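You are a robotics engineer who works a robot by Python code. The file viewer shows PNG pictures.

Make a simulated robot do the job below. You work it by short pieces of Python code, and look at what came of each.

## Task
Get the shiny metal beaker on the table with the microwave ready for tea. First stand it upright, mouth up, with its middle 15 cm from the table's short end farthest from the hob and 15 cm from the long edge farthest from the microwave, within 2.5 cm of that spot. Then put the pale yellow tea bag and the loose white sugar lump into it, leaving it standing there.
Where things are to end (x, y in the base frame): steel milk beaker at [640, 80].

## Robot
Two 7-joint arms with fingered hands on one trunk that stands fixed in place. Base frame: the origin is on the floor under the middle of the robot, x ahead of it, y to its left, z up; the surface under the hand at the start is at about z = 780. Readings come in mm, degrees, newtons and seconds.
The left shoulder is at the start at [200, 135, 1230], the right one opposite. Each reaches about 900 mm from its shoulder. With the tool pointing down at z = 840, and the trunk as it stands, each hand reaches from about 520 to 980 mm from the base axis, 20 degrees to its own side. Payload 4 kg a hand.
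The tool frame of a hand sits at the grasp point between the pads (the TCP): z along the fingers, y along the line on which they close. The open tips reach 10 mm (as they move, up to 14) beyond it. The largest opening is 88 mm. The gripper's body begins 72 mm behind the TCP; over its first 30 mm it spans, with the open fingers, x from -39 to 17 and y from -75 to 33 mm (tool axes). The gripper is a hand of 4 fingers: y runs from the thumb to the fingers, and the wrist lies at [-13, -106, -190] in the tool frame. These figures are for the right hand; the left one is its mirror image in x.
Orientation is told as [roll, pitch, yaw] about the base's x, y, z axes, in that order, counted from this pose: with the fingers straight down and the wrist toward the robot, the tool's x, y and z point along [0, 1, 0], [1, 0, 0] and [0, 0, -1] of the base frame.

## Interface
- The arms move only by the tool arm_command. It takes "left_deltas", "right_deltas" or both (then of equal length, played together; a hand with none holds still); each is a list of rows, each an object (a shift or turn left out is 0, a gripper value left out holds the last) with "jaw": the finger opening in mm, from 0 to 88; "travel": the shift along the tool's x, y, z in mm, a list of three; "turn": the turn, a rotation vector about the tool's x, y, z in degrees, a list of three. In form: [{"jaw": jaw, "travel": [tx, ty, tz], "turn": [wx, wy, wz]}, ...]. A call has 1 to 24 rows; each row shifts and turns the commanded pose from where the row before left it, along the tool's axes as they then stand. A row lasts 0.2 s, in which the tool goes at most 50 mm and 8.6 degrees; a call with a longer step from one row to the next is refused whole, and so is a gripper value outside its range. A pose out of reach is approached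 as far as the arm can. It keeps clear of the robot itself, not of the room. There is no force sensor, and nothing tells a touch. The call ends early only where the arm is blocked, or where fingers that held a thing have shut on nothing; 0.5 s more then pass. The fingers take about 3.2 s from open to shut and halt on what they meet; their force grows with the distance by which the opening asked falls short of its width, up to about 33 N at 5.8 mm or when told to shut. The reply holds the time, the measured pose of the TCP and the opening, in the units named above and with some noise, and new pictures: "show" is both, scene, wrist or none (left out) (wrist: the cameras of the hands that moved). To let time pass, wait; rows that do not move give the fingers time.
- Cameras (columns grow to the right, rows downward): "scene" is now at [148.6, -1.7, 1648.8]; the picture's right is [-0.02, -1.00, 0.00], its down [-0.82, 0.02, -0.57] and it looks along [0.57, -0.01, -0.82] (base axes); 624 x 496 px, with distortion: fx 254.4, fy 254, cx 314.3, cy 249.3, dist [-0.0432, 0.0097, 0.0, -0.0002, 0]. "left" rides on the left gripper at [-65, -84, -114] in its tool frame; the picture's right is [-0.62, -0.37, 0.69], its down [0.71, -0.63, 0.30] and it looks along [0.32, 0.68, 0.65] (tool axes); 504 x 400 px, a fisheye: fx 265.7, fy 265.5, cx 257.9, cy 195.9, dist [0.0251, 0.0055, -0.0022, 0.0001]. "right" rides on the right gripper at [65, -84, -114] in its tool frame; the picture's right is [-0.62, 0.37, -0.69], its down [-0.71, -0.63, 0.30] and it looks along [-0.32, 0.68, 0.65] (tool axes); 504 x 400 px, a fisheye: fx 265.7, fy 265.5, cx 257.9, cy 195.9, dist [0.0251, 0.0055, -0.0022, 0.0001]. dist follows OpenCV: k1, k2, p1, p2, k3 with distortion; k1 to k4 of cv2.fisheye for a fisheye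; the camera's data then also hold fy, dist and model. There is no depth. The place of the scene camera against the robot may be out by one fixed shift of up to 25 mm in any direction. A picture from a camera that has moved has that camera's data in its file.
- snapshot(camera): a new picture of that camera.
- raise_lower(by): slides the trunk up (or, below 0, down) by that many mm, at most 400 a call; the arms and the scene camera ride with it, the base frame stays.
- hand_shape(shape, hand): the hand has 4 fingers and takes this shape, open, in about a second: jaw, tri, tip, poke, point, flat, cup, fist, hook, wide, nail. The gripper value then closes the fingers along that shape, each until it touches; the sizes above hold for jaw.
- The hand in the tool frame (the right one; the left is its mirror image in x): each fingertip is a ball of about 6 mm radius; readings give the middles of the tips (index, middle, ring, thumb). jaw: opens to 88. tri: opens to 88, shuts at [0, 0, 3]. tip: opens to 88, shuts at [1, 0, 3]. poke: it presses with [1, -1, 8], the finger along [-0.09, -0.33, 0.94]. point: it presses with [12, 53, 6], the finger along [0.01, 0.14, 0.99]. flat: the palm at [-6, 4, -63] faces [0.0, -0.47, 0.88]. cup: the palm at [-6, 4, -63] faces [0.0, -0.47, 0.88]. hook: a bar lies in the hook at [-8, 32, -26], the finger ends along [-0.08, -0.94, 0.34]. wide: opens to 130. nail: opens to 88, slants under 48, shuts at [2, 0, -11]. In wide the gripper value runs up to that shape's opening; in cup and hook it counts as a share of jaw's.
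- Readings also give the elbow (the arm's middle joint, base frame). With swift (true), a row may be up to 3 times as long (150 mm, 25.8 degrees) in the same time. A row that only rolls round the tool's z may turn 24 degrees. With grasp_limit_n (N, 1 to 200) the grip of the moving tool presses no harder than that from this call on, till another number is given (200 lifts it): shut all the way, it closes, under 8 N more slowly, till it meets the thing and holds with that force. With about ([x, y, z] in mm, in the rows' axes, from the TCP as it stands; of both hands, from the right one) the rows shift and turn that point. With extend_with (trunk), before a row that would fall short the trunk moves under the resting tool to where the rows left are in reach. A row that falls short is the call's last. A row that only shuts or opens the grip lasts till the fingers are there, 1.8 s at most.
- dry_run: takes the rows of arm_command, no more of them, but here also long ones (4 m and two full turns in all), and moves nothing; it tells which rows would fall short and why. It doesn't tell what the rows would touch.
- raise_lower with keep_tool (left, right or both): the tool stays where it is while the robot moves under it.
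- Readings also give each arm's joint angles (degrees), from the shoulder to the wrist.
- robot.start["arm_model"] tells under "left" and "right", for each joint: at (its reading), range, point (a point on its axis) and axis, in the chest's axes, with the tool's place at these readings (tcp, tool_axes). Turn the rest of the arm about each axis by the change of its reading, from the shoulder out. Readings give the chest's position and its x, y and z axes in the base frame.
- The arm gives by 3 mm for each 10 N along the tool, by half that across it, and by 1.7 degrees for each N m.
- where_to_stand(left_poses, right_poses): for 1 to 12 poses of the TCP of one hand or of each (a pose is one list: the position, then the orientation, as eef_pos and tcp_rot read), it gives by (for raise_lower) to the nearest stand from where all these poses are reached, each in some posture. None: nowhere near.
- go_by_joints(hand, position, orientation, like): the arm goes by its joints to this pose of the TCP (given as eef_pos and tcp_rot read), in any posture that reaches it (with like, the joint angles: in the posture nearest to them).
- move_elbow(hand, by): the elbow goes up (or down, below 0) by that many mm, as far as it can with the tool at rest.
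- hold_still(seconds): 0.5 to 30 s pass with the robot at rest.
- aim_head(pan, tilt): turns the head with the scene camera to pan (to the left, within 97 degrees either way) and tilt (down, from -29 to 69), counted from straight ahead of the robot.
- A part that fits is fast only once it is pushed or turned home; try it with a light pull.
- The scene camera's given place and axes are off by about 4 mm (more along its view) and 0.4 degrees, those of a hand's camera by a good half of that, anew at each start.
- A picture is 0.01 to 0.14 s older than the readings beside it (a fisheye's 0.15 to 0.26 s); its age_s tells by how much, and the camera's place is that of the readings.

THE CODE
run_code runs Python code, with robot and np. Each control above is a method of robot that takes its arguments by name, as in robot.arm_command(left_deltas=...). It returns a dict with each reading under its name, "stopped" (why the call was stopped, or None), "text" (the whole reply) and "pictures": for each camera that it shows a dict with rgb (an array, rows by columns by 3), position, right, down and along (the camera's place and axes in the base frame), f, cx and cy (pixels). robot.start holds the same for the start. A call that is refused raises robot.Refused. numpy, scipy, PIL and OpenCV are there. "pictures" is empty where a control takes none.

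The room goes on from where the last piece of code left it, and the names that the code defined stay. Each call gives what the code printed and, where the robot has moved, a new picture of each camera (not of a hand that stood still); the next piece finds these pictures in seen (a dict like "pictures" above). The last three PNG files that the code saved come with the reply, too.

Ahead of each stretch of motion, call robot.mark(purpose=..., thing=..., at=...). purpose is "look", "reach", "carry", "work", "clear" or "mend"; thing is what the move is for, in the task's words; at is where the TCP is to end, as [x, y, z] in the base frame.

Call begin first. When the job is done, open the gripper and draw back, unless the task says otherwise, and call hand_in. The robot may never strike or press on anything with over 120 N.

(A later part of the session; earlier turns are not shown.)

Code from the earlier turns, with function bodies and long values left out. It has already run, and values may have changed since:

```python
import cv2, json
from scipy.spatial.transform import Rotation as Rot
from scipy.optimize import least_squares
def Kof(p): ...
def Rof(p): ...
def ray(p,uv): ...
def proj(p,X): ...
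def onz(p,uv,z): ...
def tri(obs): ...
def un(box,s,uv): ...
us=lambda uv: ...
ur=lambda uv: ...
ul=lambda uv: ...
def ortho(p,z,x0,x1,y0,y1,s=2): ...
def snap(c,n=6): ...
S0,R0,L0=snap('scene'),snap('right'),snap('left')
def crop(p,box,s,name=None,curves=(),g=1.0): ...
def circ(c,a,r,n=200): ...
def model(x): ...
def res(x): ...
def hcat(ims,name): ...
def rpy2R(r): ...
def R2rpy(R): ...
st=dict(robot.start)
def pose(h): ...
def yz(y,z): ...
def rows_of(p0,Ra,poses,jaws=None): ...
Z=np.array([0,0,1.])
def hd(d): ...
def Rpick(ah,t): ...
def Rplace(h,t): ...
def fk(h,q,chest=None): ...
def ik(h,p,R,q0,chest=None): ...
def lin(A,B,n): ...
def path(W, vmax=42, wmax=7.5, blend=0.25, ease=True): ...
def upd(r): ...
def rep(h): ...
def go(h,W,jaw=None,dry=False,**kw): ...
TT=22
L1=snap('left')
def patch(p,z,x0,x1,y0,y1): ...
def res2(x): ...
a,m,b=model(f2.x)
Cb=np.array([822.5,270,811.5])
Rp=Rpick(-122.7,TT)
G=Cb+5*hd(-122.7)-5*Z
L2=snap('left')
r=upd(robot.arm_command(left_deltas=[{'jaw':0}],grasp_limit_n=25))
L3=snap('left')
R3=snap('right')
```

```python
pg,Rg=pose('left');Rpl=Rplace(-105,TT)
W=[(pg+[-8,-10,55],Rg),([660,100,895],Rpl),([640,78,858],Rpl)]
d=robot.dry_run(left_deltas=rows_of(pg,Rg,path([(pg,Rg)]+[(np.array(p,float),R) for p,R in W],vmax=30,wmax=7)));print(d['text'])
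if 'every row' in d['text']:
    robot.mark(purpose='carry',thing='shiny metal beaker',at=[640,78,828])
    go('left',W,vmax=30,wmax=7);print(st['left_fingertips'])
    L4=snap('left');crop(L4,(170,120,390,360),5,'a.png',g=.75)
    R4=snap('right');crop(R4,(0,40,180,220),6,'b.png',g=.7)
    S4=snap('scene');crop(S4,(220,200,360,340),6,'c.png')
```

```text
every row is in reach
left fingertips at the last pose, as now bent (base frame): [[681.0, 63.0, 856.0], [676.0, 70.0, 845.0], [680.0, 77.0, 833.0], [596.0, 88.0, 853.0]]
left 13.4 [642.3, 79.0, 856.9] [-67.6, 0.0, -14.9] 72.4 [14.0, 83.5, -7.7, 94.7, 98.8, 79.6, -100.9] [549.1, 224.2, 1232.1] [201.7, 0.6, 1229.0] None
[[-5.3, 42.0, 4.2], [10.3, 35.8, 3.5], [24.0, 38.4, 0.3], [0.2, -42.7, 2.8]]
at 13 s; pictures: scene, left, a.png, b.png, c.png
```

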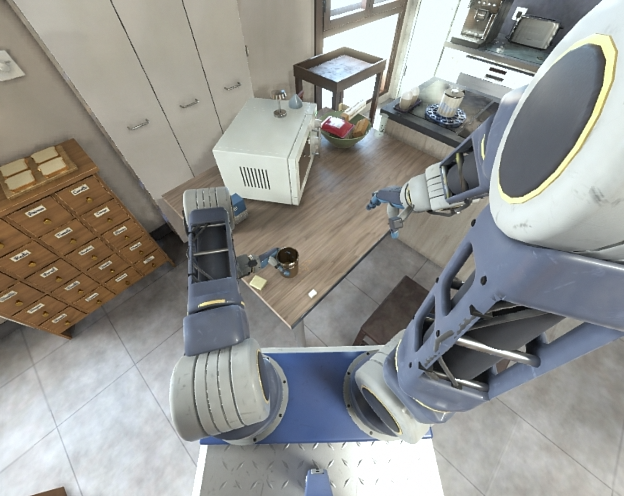

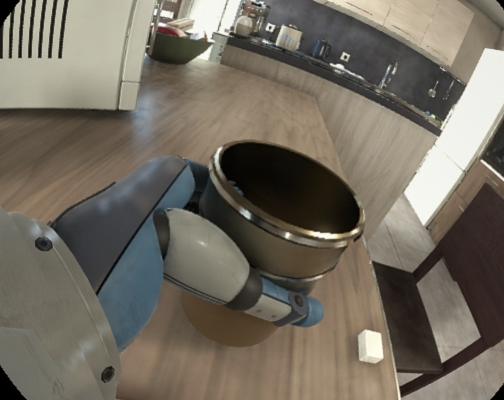

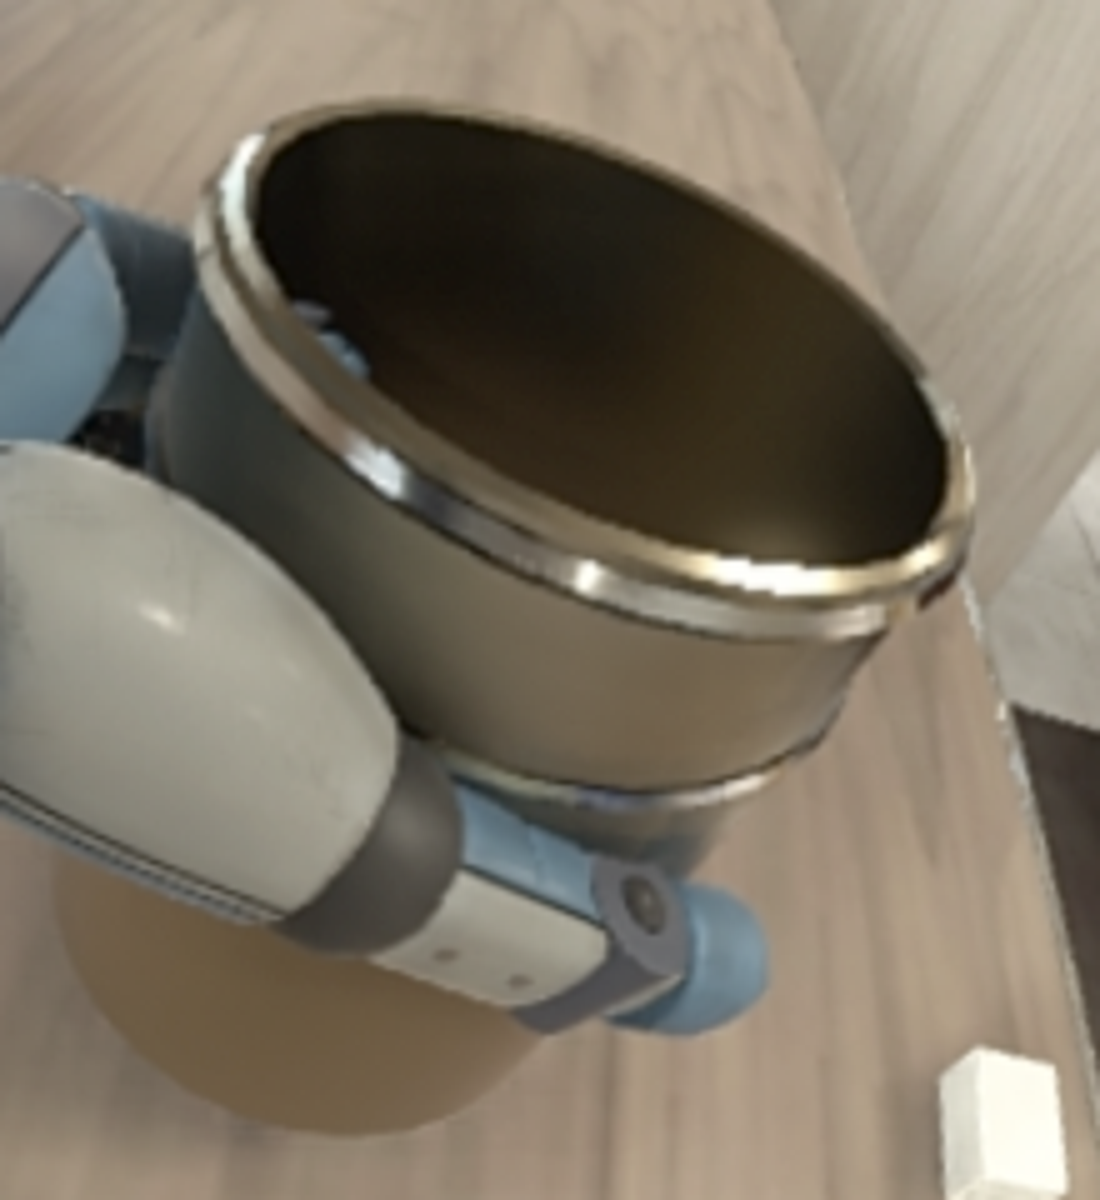

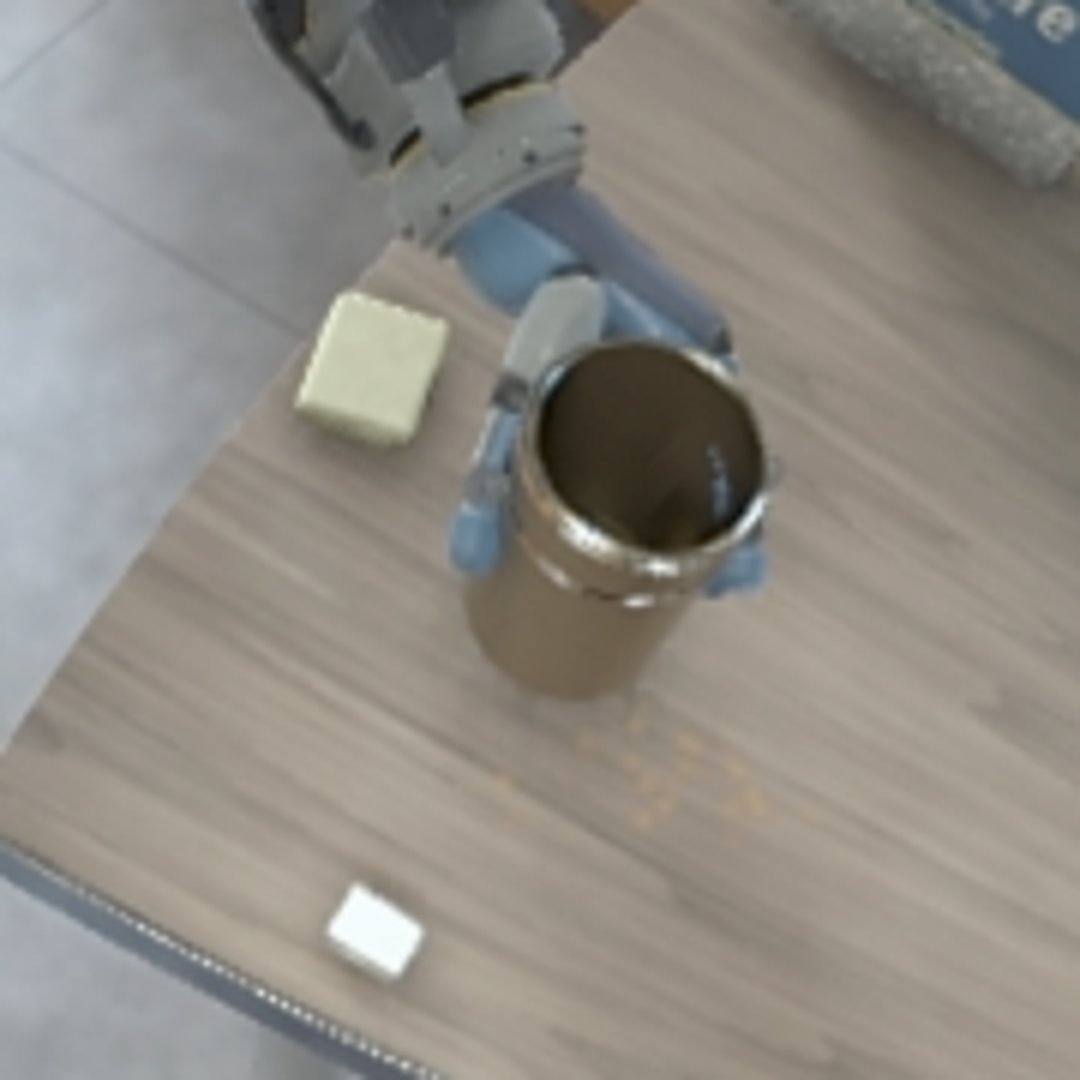

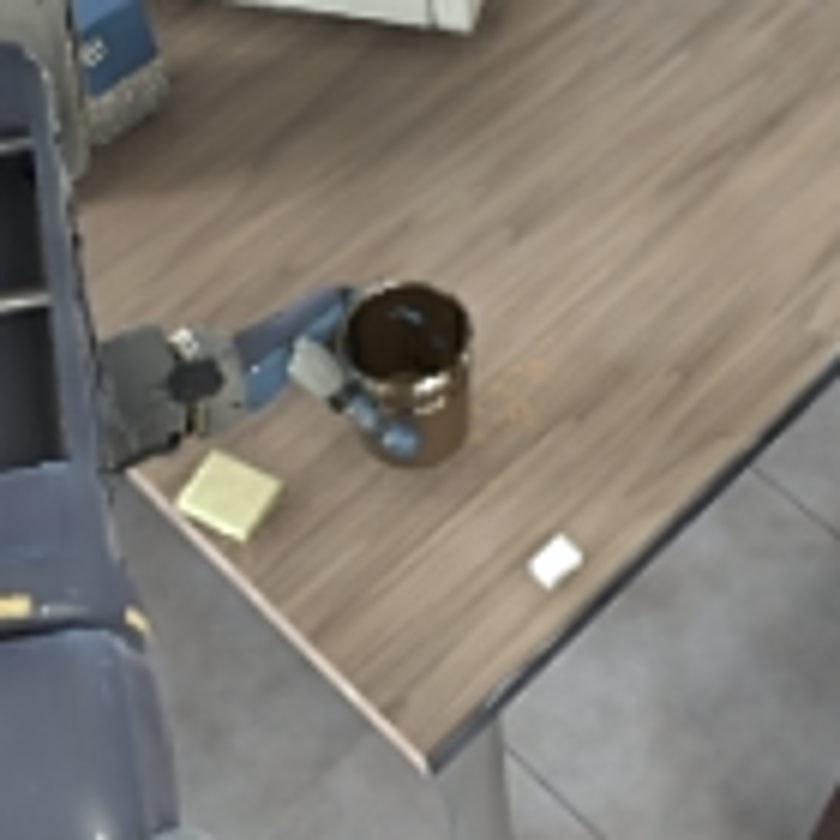

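```python
def model2(x):
    a=np.array([x[3],x[4],1]);a/=np.linalg.norm(a);return a,circ(x[:3],a,x[5],1500),circ(x[:3]-a*x[7],a,x[6],1500)
obs=[(L4,(170,120),5,[(257,215),(285,145),(350,117),(420,113),(550,137),(700,197),(830,290),(920,400),(946,470),(925,530),(850,564),(750,561),(600,520),(450,440),(340,350),(280,280)],[(55,890),(80,980),(150,1065),(250,1122),(340,1136),(440,1113),(520,1055)],1.0),
(R4,(0,40),6,[(540,430),(570,368),(635,343),(705,368),(757,435),(758,495),(715,538),(660,551),(600,528),(555,480)],[(467,600),(490,655),(530,688),(575,699),(620,688)],.5),
(S4,(220,200),6,[(347,335),(365,298),(410,284),(452,300),(467,338),(445,370),(405,378),(365,368)],[(380,457),(415,467),(450,455),(467,425)],.1)]
def res3(x):
    a,m,b=model2(x);r=[]
    for i,(p,bx,s,mo,ba,w) in enumerate(obs):
        off=x[8+2*i:10+2*i]
        for c,ob in((m,mo),(b,ba)):
            uv=proj(p,c)+off;ct=uv.astype(np.float32).reshape(-1,1,2)
            for o in ob: r.append(cv2.pointPolygonTest(ct,tuple(map(float,un(bx,s,o))),True))
        r+=list(off*w)
    return np.r_[r,(x[5]-35.7)*1,(x[6]-37)*1,(x[7]-100.5)*.5]
def lsq(fun,x0,sc):
    x0=np.array(x0,float);sc=np.array(sc,float)
    def J(u): return np.array([(fun(x0+(u+e*.1)*sc)-fun(x0+(u-e*.1)*sc))/.2 for e in np.eye(len(u))]).T
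    s=least_squares(lambda u:fun(x0+u*sc),np.zeros(len(x0)),jac=J,max_nfev=40);return x0+s.x*sc,s.cost
x3,c=lsq(res3,[642,83,902,0,0,35.7,37,100]+[0]*6,[1,1,1,.02,.02,1,1,1]+[1]*6)
a3,m3,b3=model2(x3);print(x3,c,np.degrees(a3[:2]),'base',x3[:3]-a3*x3[7],b3[:,2].min())
hcat([crop(L4,(348,322,394,372),14),crop(R4,(50,182,76,208),24)],'a.png')
for z in range(764,786,2):
    o=[]
    for p in (L0,R0,R4):
        bx=(740,900,-60,80)
        r=cv2.matchTemplate(patch(p,z,*bx),patch(L4,z,*bx)[15:-15,15:-15],cv2.TM_CCOEFF_NORMED);o+=[r.max().round(2),np.array(np.unravel_index(r.argmax(),r.shape))[::-1]-15]
    bx=(780,960,20,170)
    r=cv2.matchTemplate(patch(L1,z,*bx),patch(L2,z,*bx)[15:-15,15:-15],cv2.TM_CCOEFF_NORMED);o+=[r.max().round(2),np.array(np.unravel_index(r.argmax(),r.shape))[::-1]-15]
    print(z,*o)
```

```text
[641.4  86.4 904.1  -0.   -0.   34.8  36.3 101.1  -0.    0.    0.    0.1   1.5  -0.5] 4.028271975262926 [-0.1 -2.5] base [641.6  90.9 803.1] 801.4857082016139
764 0.06 [15 -4] 0.05 [ 4 -2] 0.06 [-7 15] 0.13 [0 2]
766 0.07 [14 -4] 0.06 [ 5 -4] 0.07 [-6 12] 0.15 [ 8 -5]
768 0.07 [14 -5] 0.07 [ 7 -6] 0.08 [-6 10] 0.16 [11 -8]
770 0.08 [15 -6] 0.07 [ 7 -7] 0.08 [-5  7] 0.17 [ 15 -13]
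772 0.08 [15 -6] 0.07 [-14  11] 0.09 [-4  5] 0.17 [ 15 -13]
774 0.07 [15 -6] 0.07 [-11   8] 0.08 [-4  3] 0.16 [ 15 -14]
776 0.07 [15 -6] 0.07 [-10   6] 0.08 [-3  1] 0.15 [ 15 -14]
778 0.06 [15 -6] 0.07 [-7  3] 0.08 [-3 -1] 0.13 [ 15 -15]
780 0.07 [-15   9] 0.08 [-5  1] 0.08 [-2 -3] 0.11 [ 15 -15]
782 0.07 [7 2] 0.08 [-2 -2] 0.09 [ 0 -6] 0.08 [ 14 -15]
784 0.08 [7 2] 0.09 [ 0 -4] 0.1 [ 1 -8] 0.07 [-15 -15]
at 13 s; pictures: a.png
```

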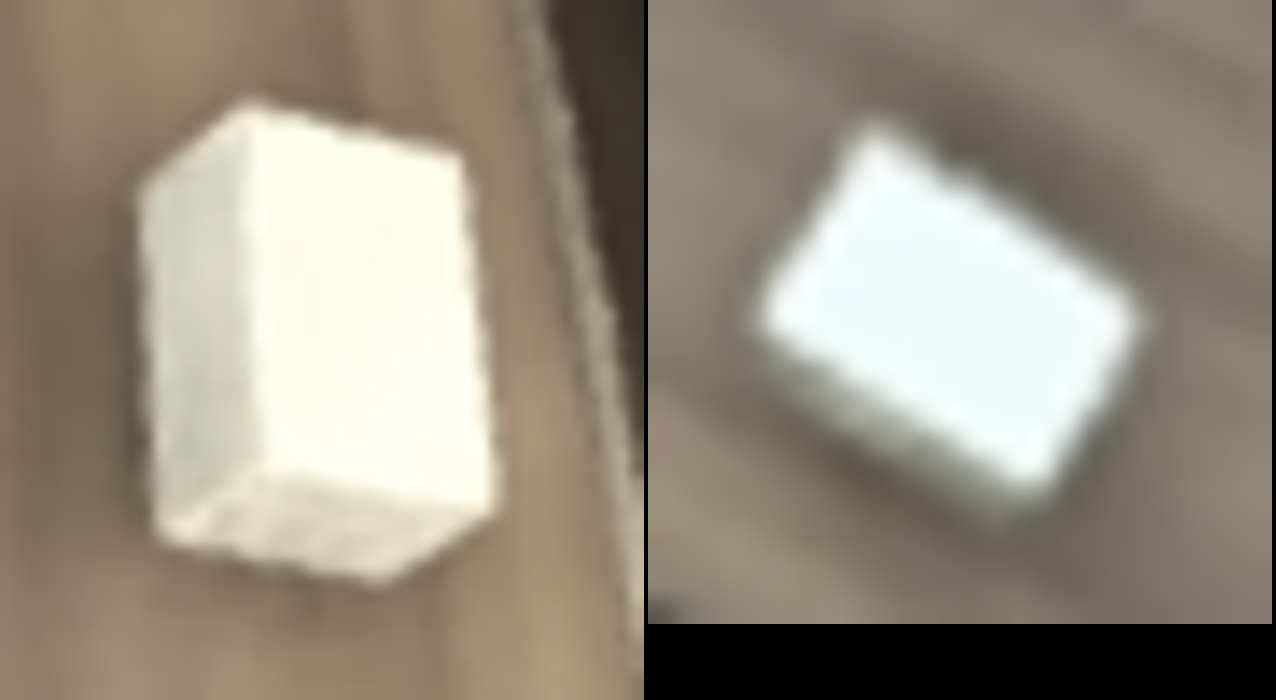

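```python
def boxc(x):
    u=hd(x[3]);v=hd(x[3]+90);c=np.array([x[0],x[1],x[2]])
    return {(i,j,k):c+i*u*x[4]/2+j*v*x[5]/2+k*Z*x[6] for i in(-1,1) for j in(-1,1) for k in(0,1)}
# u: heading 45 (narrow), v: heading 135 (long)
so=[(L4,(348,322),14,{(1,-1,1):(248,103),(-1,-1,1):(460,157),(-1,1,1):(495,508),(1,1,1):(272,468),(1,-1,0):(141,190),(1,1,0):(158,538),(-1,1,0):(383,583)}),
(R4,(50,182),24,{(1,1,1):(870-648,122),(1,-1,1):(1145-648,315),(-1,-1,1):(1035-648,495),(-1,1,1):(755-648,315)}),
(R0,(56,266),20,{(1,1,1):(510-404,132),(1,-1,1):(775-404,145),(-1,-1,1):(778-404,328),(-1,1,1):(510-404,322)})]
def res4(x):
    B=boxc(x);return np.concatenate([proj(p,B[k])[0]-un(bx,s,o) for p,bx,s,d in so for k,o in d.items()])
xs,c=lsq(res4,[547,2,773,45,18,27,12],[1]*7);print(xs,c,res4(xs))
for p in (L0,R0,R4,S0): pass
hcat([ortho(p,773,551,751,-49,271,2) for p in (L0,R0,R4)],'a.png')
```

```text
[548.4   1.7 777.2  40.5  17.3  25.7  11.5] 2.939037039010948 [-0.1  0.2  0.3  0.2  0.3  0.6 -0.1  0.2  0.3 -0.1  0.   0.4  0.1  0.3  0.4  0.3  0.2 -0.5  0.2 -0.4  0.5 -0.2  1.2  0.2  0.4  0.   0.4 -0.3  1.3 -0.4]
at 13 s; pictures: a.png
```

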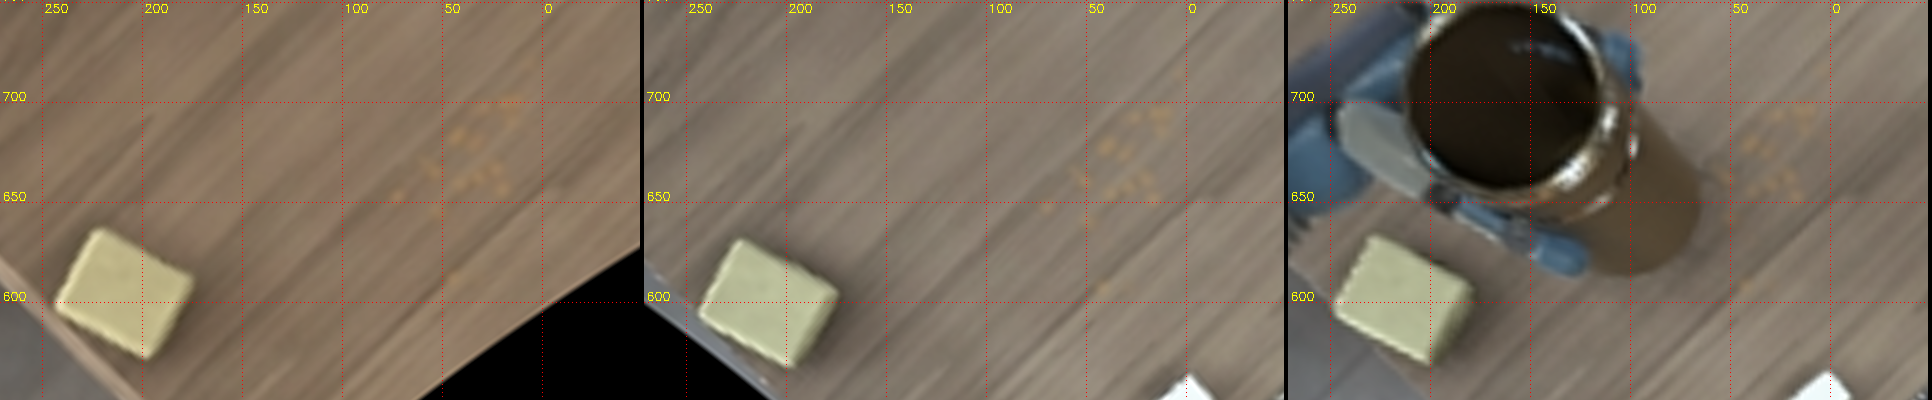

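```python
p,R=pose('left');bs=x3[:3]-a3*x3[7]
dR=Rot.from_rotvec(np.cross(a3,Z)).as_matrix()
T=np.array([640,80,774.5])+dR@(p-bs);print(T)
robot.mark(purpose='carry',thing='shiny metal beaker',at=[float(v) for v in T])
go('left',[(T+10*Z,dR@R),(T,dR@R)],vmax=8);print(st['left_fingertips'])
L5=snap('left');R5=snap('right')
p2,R2=pose('left');tf=lambda X:(X-p)@R@R2.T+p2
print(tf(bs))
hcat([crop(L4,(170,120,390,360),3,None,[m3[::30],b3[::30]],g=.75),crop(L5,(170,120,390,360),3,None,[tf(m3[::30]),tf(b3[::30])],g=.75)],'a.png')
crop(R5,(30,70,150,190),8,'b.png',g=.7)
```

```text
[640.8  70.5 828.8]
left 14.7 [638.3, 71.5, 830.7] [-69.8, -0.8, -14.9] 72.9 [14.7, 88.9, -6.1, 89.8, 98.8, 80.4, -100.8] [549.1, 233.2, 1200.3] [201.3, 0.6, 1229.3] None
[[-6.6, 42.8, 3.5], [8.4, 36.6, 4.0], [23.5, 38.2, 1.3], [-0.4, -42.9, 4.0]]
[637.8  81.2 776.4]
at 15 s; pictures: scene, left, a.png, b.png
```

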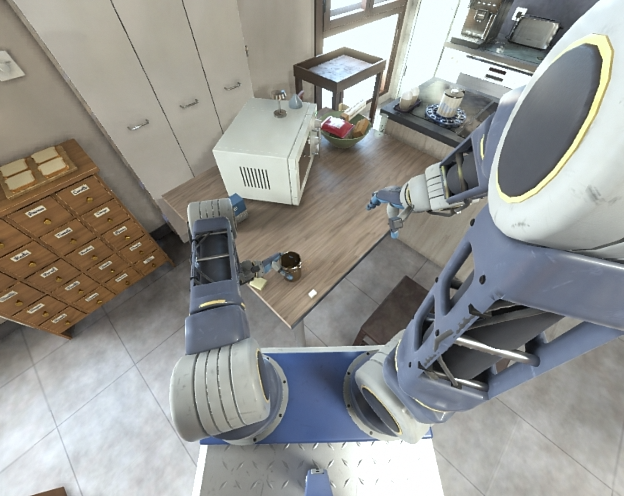

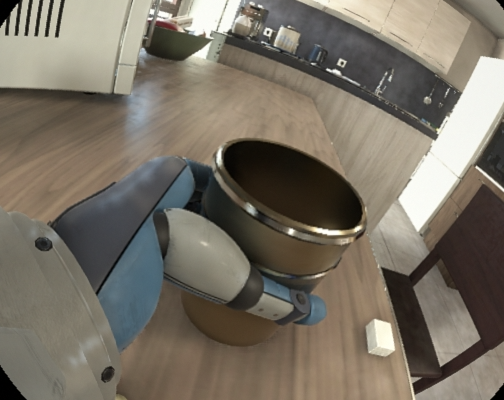

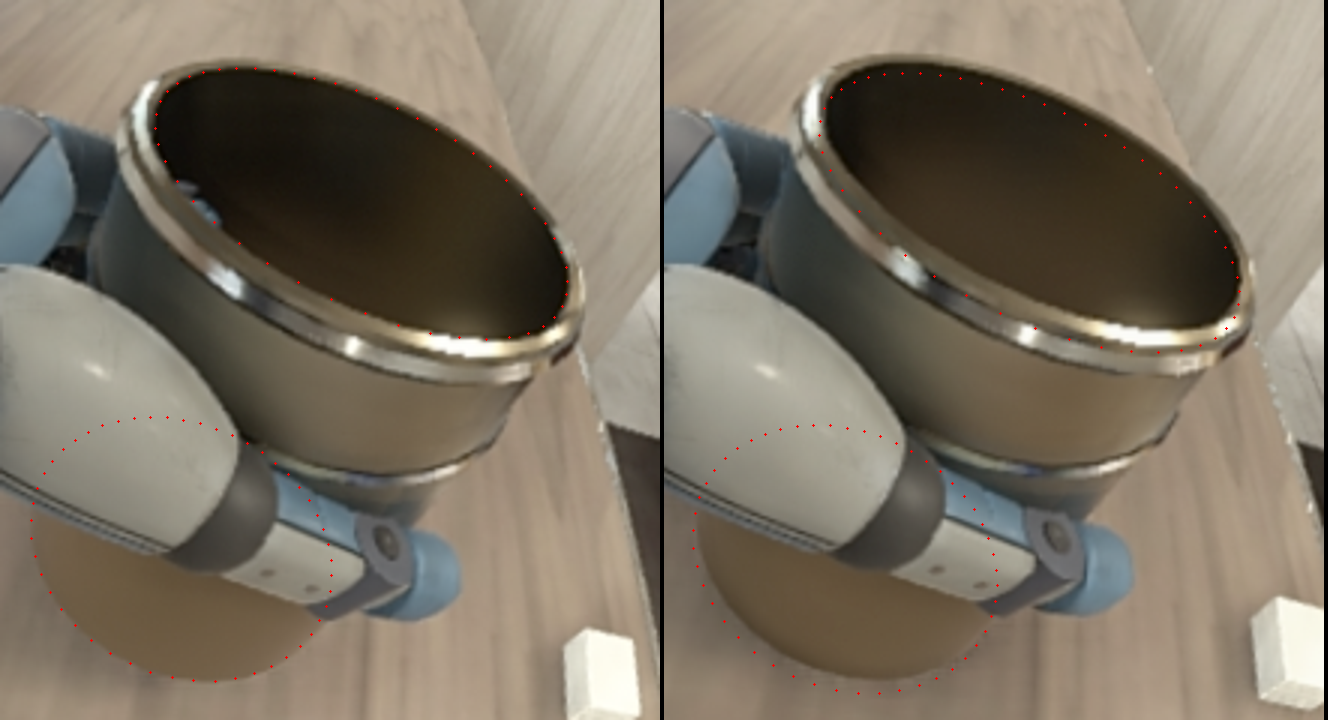

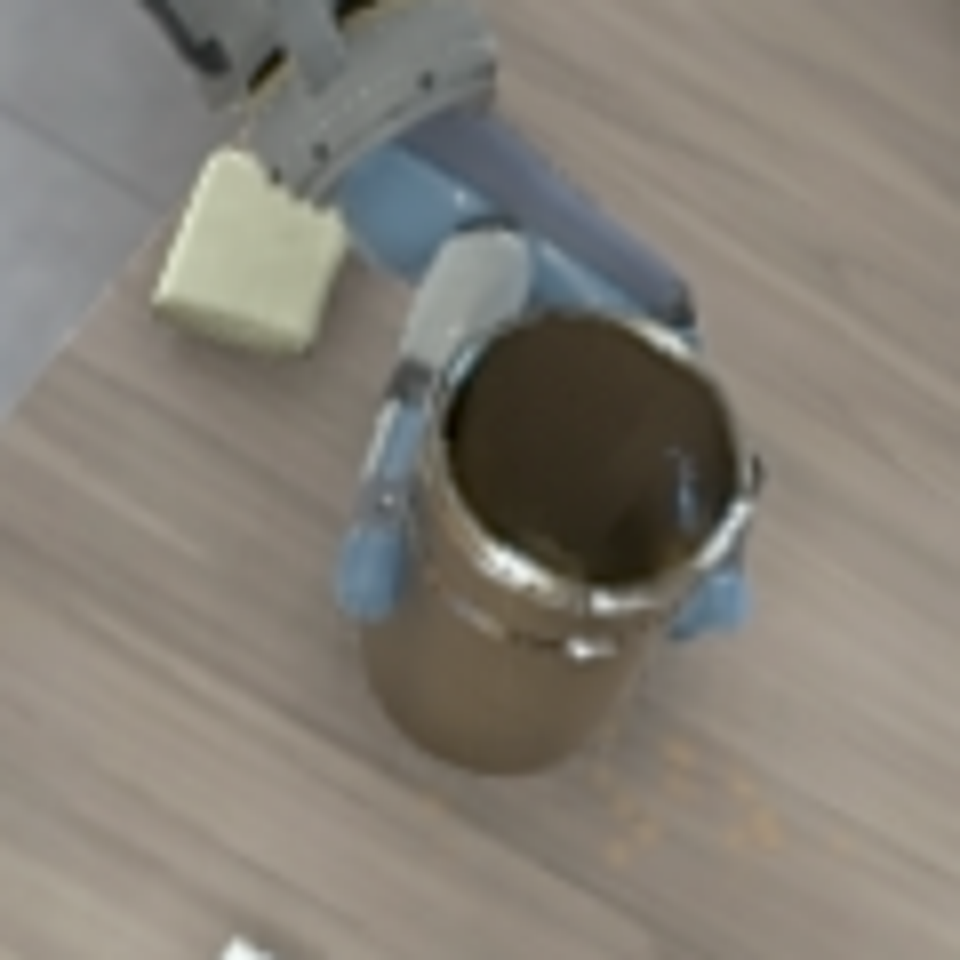

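```python
ZT=778
for nm,p,bx,s,cs in (('R4',R4,(0,40),6,[(342,291),(449,322),(412,432),(294,404)]),('L0',L0,(422,190),12,[(975-912,170),(1245-912,60),(1318-912,295),(1040-912,395)]),('R0',R0,(0,168),12,[(510-452,105),(742-452,55),(795-452,325),(555-452,385)])):
    q=np.array([onz(p,un(bx,s,c),ZT+10) for c in cs]);e=np.roll(q,-1,0)-q
    print(nm,q.mean(0),np.linalg.norm(e,axis=1),np.degrees(np.arctan2(e[:,1],e[:,0])))
p,R=pose('left');back=p-75*R[:,2]+5*Z
robot.mark(purpose='clear',thing='shiny metal beaker',at=[float(v) for v in back])
r=upd(robot.arm_command(left_deltas=[{'jaw':88}]));rep('left');print(st['left_fingertips'])
Rt=rpy2R([0,0,-28])
go('left',[(back,R),([600,205,865],Rt)],dry=True,vmax=25)
R6=snap('right');crop(R6,(30,70,150,190),8,'b.png',g=.7)
```

```text
R4 [598.  205.3 788. ] [42.8 51.1 44.5 52.6] [ -26.4 -117.4  155.5   60.9]
L0 [600.7 211.4 788. ] [52.6 43.6 51.9 42.5] [-116.   151.3   62.8  -27.8]
R0 [598.3 207.1 788. ] [43.  49.1 43.8 49.3] [ -28.2 -118.1  152.    60.9]
left 16.7 [638.9, 71.6, 827.4] [-70.0, -0.3, -14.9] 79.5 [14.7, 89.2, -6.1, 89.5, 98.7, 80.2, -100.5] [547.9, 229.3, 1200.3] [201.6, 0.6, 1229.0] None
[[-5.5, 48.9, 1.6], [9.4, 50.1, 2.9], [22.5, 50.1, -0.1], [-0.2, -50.2, 0.8]]
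14 every row is in reach
left fingertips at the last pose, as now bent (base frame): [[642.0, 176.0, 861.0], [648.0, 188.0, 860.0], [655.0, 200.0, 863.0], [556.0, 227.0, 862.0]]
at 17 s; pictures: scene, left, b.png
```

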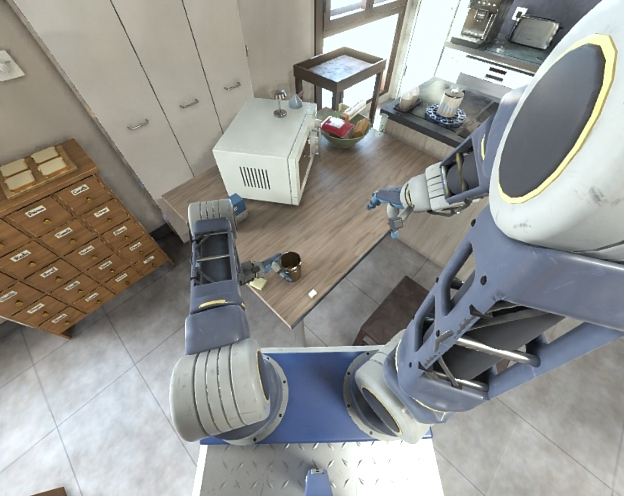

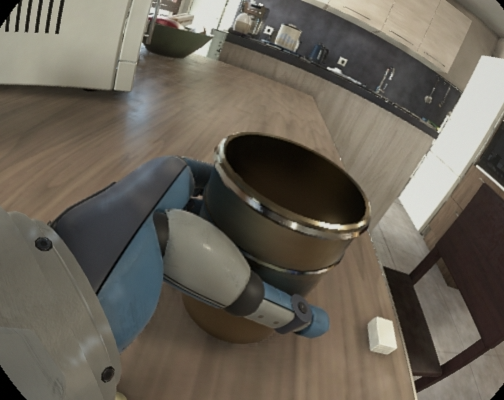

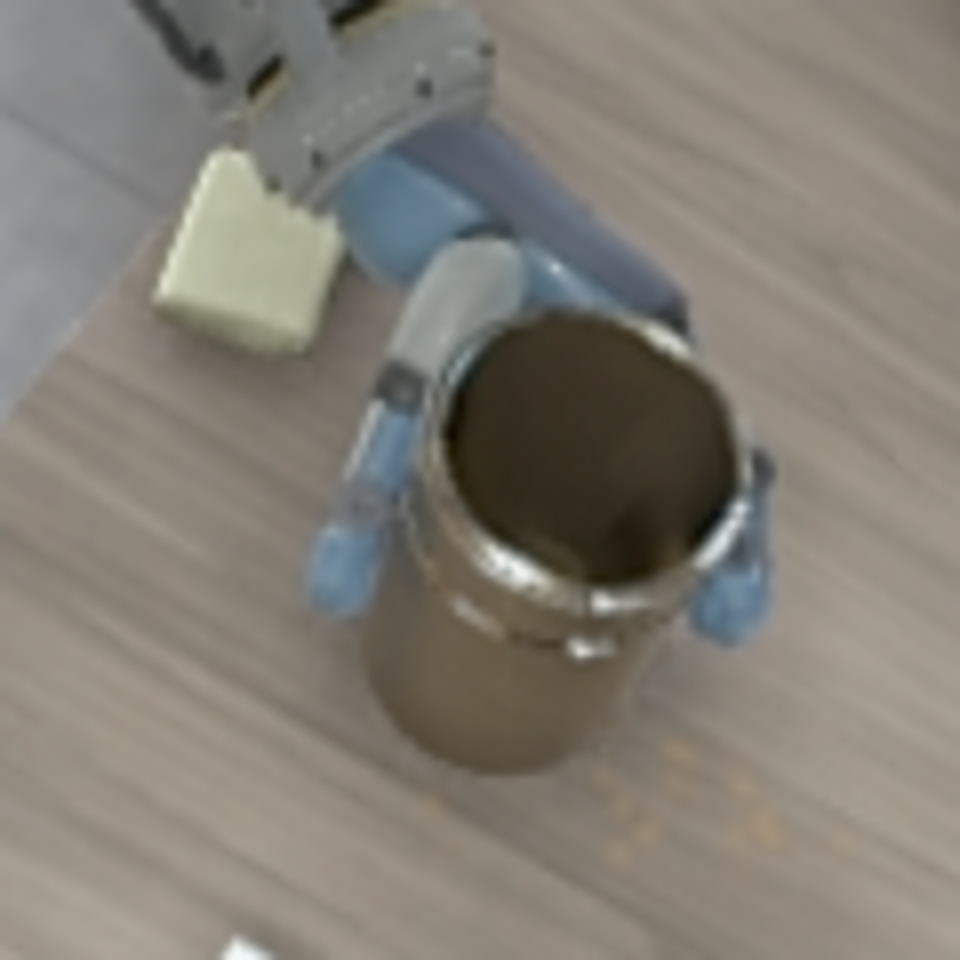

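```python
p,R=pose('left');back=p-75*R[:,2]+5*Z
robot.mark(purpose='reach',thing='pale yellow tea bag',at=[598,203,788])
go('left',[(back,R),([598,203,850],Rt)],vmax=22)
L7=snap('left');R7=snap('right')
mm=circ([638,81,880],Z,35,60);bb=circ([638,81,779],Z,37,60)
crop(L7,(220,0,504,400),3,'a.png',[mm,bb],g=.75);crop(R7,(10,50,150,190),7,'b.png',[mm,bb],g=.7)
```

```text
left 20.8 [597.7, 201.9, 848.4] [0.0, -0.1, -28.0] 79.5 [-4.1, 69.1, -27.7, 124.3, 132.4, 62.4, -164.1] [549.0, 128.2, 1328.8] [202.2, 0.4, 1229.9] None
at 22 s; pictures: scene, left, a.png, b.png
```

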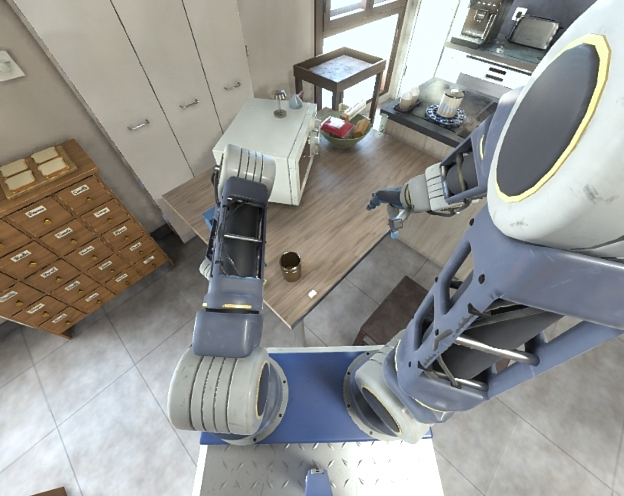

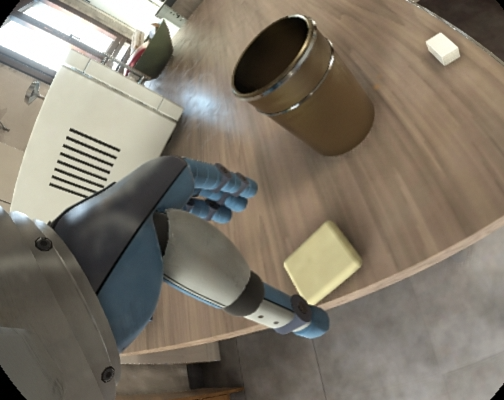

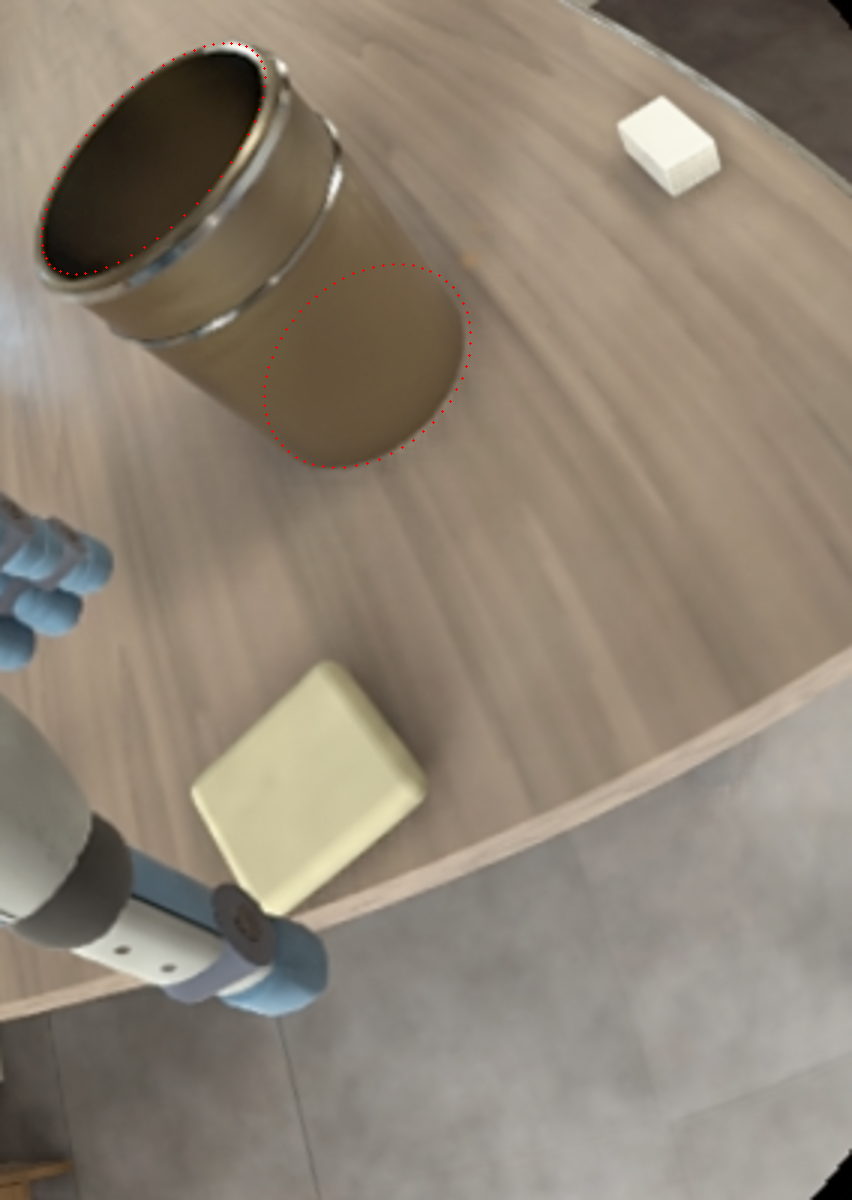

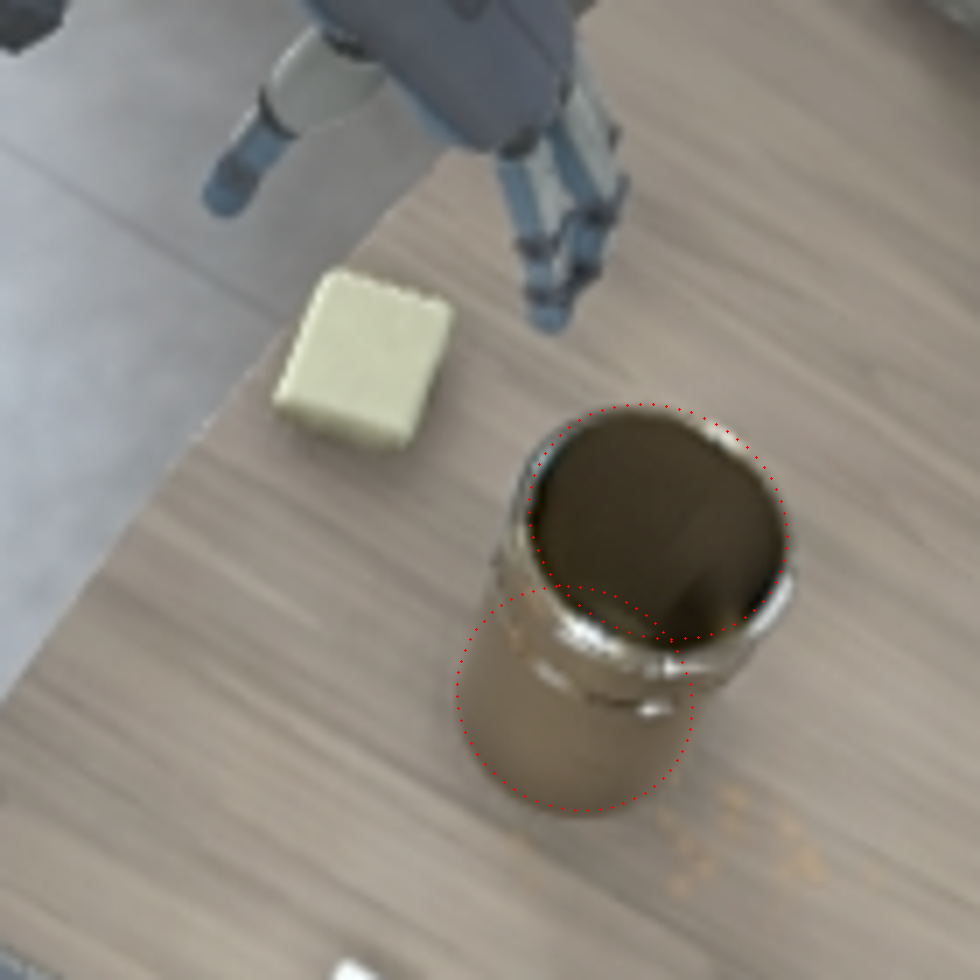

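```python
q=np.array([onz(L7,un((220,0),3,c),z) for c,z in (((188,793),787),((330,654),783),((432,790),781),((274,922),784))]);e=np.roll(q,-1,0)-q
print(q,q.mean(0),np.linalg.norm(e,axis=1),np.degrees(np.arctan2(e[:,1],e[:,0])))
so.append((L7,(220,0),3,{(1,-1,1):(617,124),(-1,-1,1):(662,95),(-1,1,1):(715,141),(1,1,1):(670,169),(1,-1,0):(625,150),(1,1,0):(675,197),(-1,1,0):(721,170)}))
xs,c=lsq(res4,xs,[1]*7);print(xs,c,res4(xs))
r=upd(robot.hand_shape(shape='tri',hand='left'));rep('left');print(st['left_fingertips'])
L8=snap('left');crop(L8,(150,140,390,350),5,'a.png',g=.8)
```

```text
[[633.6 221.9 787. ]
 [609.7 171.1 783. ]
 [568.7 193.6 781. ]
 [592.6 241.1 784. ]] [601.1 206.9 783.8] [56.3 46.8 53.2 45.3] [-115.2  151.2   63.3  -25.1]
[549.5   3.2 778.6  40.8  17.2  25.8  11.2] 18.34319556145975 [-1.1 -0.3 -0.7 -0.4 -0.6  0.3 -1.  -0.1 -0.5 -0.9 -0.6  0.  -0.5 -0.1  0.7 -0.8  0.5 -1.5  0.6 -1.5  0.8 -1.3  1.  -0.7  0.3 -0.9  0.3 -1.3  1.1 -1.4  1.3
 -0.8  1.2 -0.5  1.1 -0.8  0.2 -0.2  2.  -0.7  1.3 -0.5  1.5 -1.1]
left 24.8 [597.6, 201.8, 848.4] [-0.1, -0.1, -28.0] 79.6 [-4.1, 69.1, -27.7, 124.3, 132.3, 62.3, -164.0] [549.0, 128.2, 1328.8] [202.2, 0.4, 1229.9] None
[[-6.7, 50.2, 2.4], [7.8, 49.6, 2.6], [20.5, -6.3, -41.4], [-0.2, -50.2, 0.8]]
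at 25 s; pictures: scene, a.png
```

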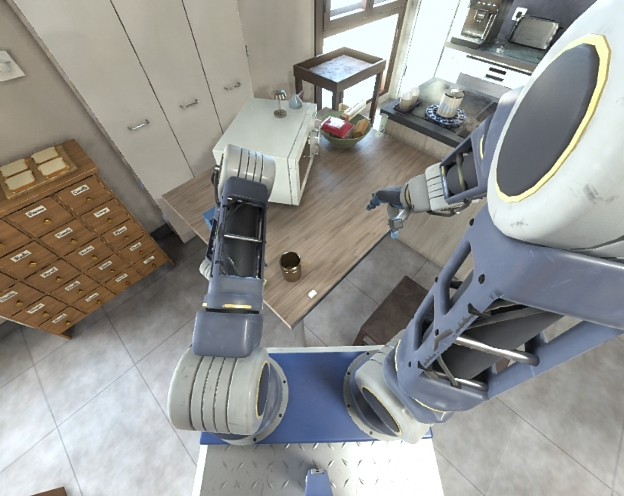

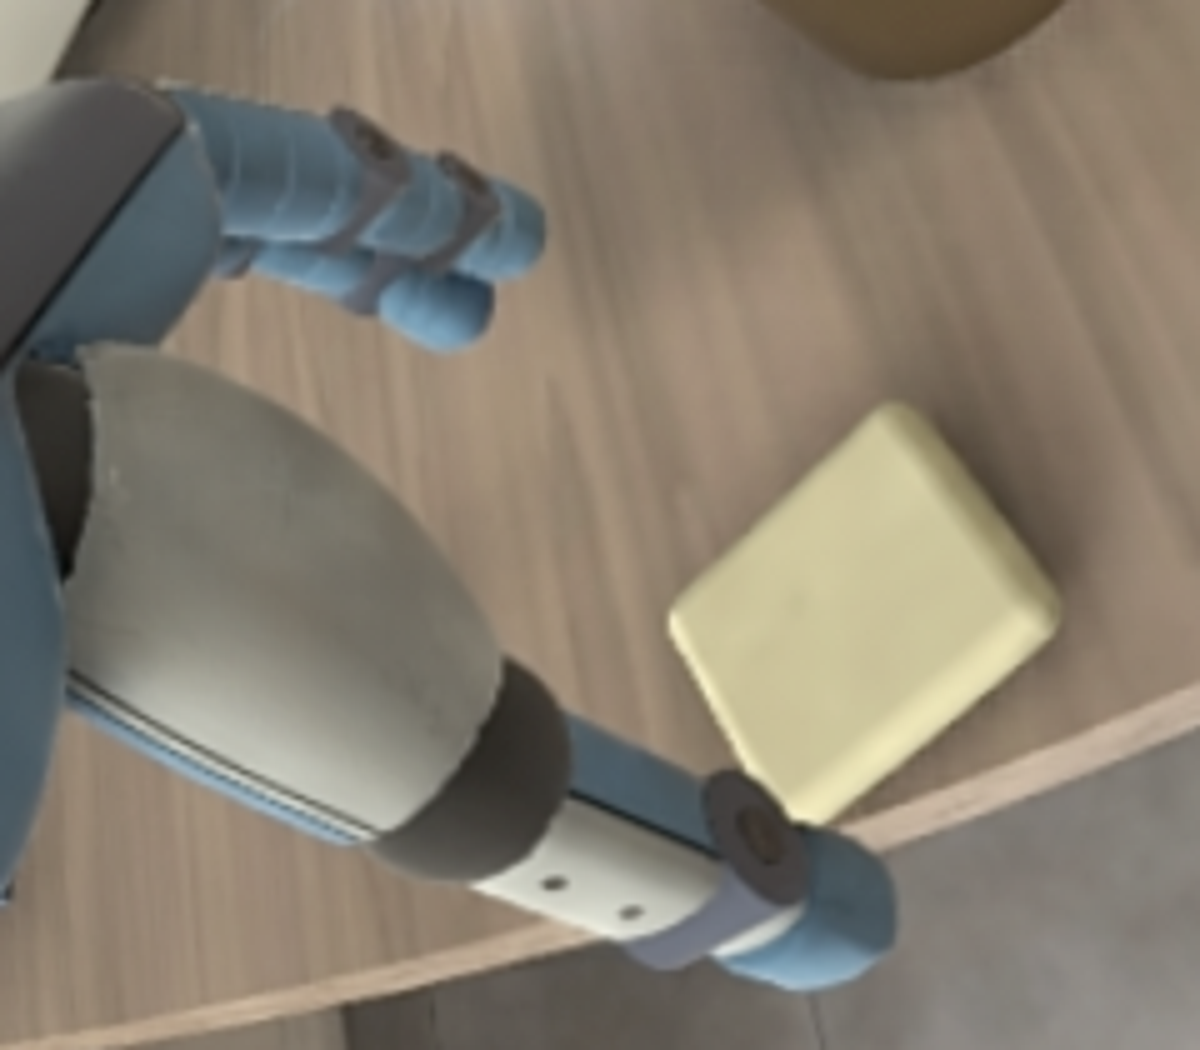

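```python
robot.mark(purpose='reach',thing='pale yellow tea bag',at=[597.7,200.8,792])
go('left',[([597.7,200.8,793],rpy2R([0,0,-27.5]))],jaw=60,vmax=9);print(st['left_fingertips'])
def tips(h):
    p,R=pose(h);return p+np.array(st[h+'_fingertips'])@R.T
print(tips('left'))
L9=snap('left');crop(L9,(190,150,350,340),6,'a.png',[tips('left')],g=.8)
R9=snap('right');crop(R9,(25,60,105,135),12,'b.png',[tips('left')],g=.7)
```

```text
left 27.3 [598.1, 200.7, 793.7] [-0.2, 0.0, -27.5] 62.3 [-8.6, 80.8, -30.5, 118.0, 138.4, 68.0, -160.1] [557.7, 101.0, 1259.7] [202.0, -0.2, 1231.3] None
[[-6.8, 35.9, 3.2], [6.5, 36.0, 2.3], [20.9, -5.6, -46.5], [-0.2, -36.6, 3.6]]
[[626.8 178.1 790.5]
 [633.  189.8 791.4]
 [602.9 222.  840.1]
 [565.5 217.4 790.1]]
at 27 s; pictures: scene, left, a.png, b.png
```

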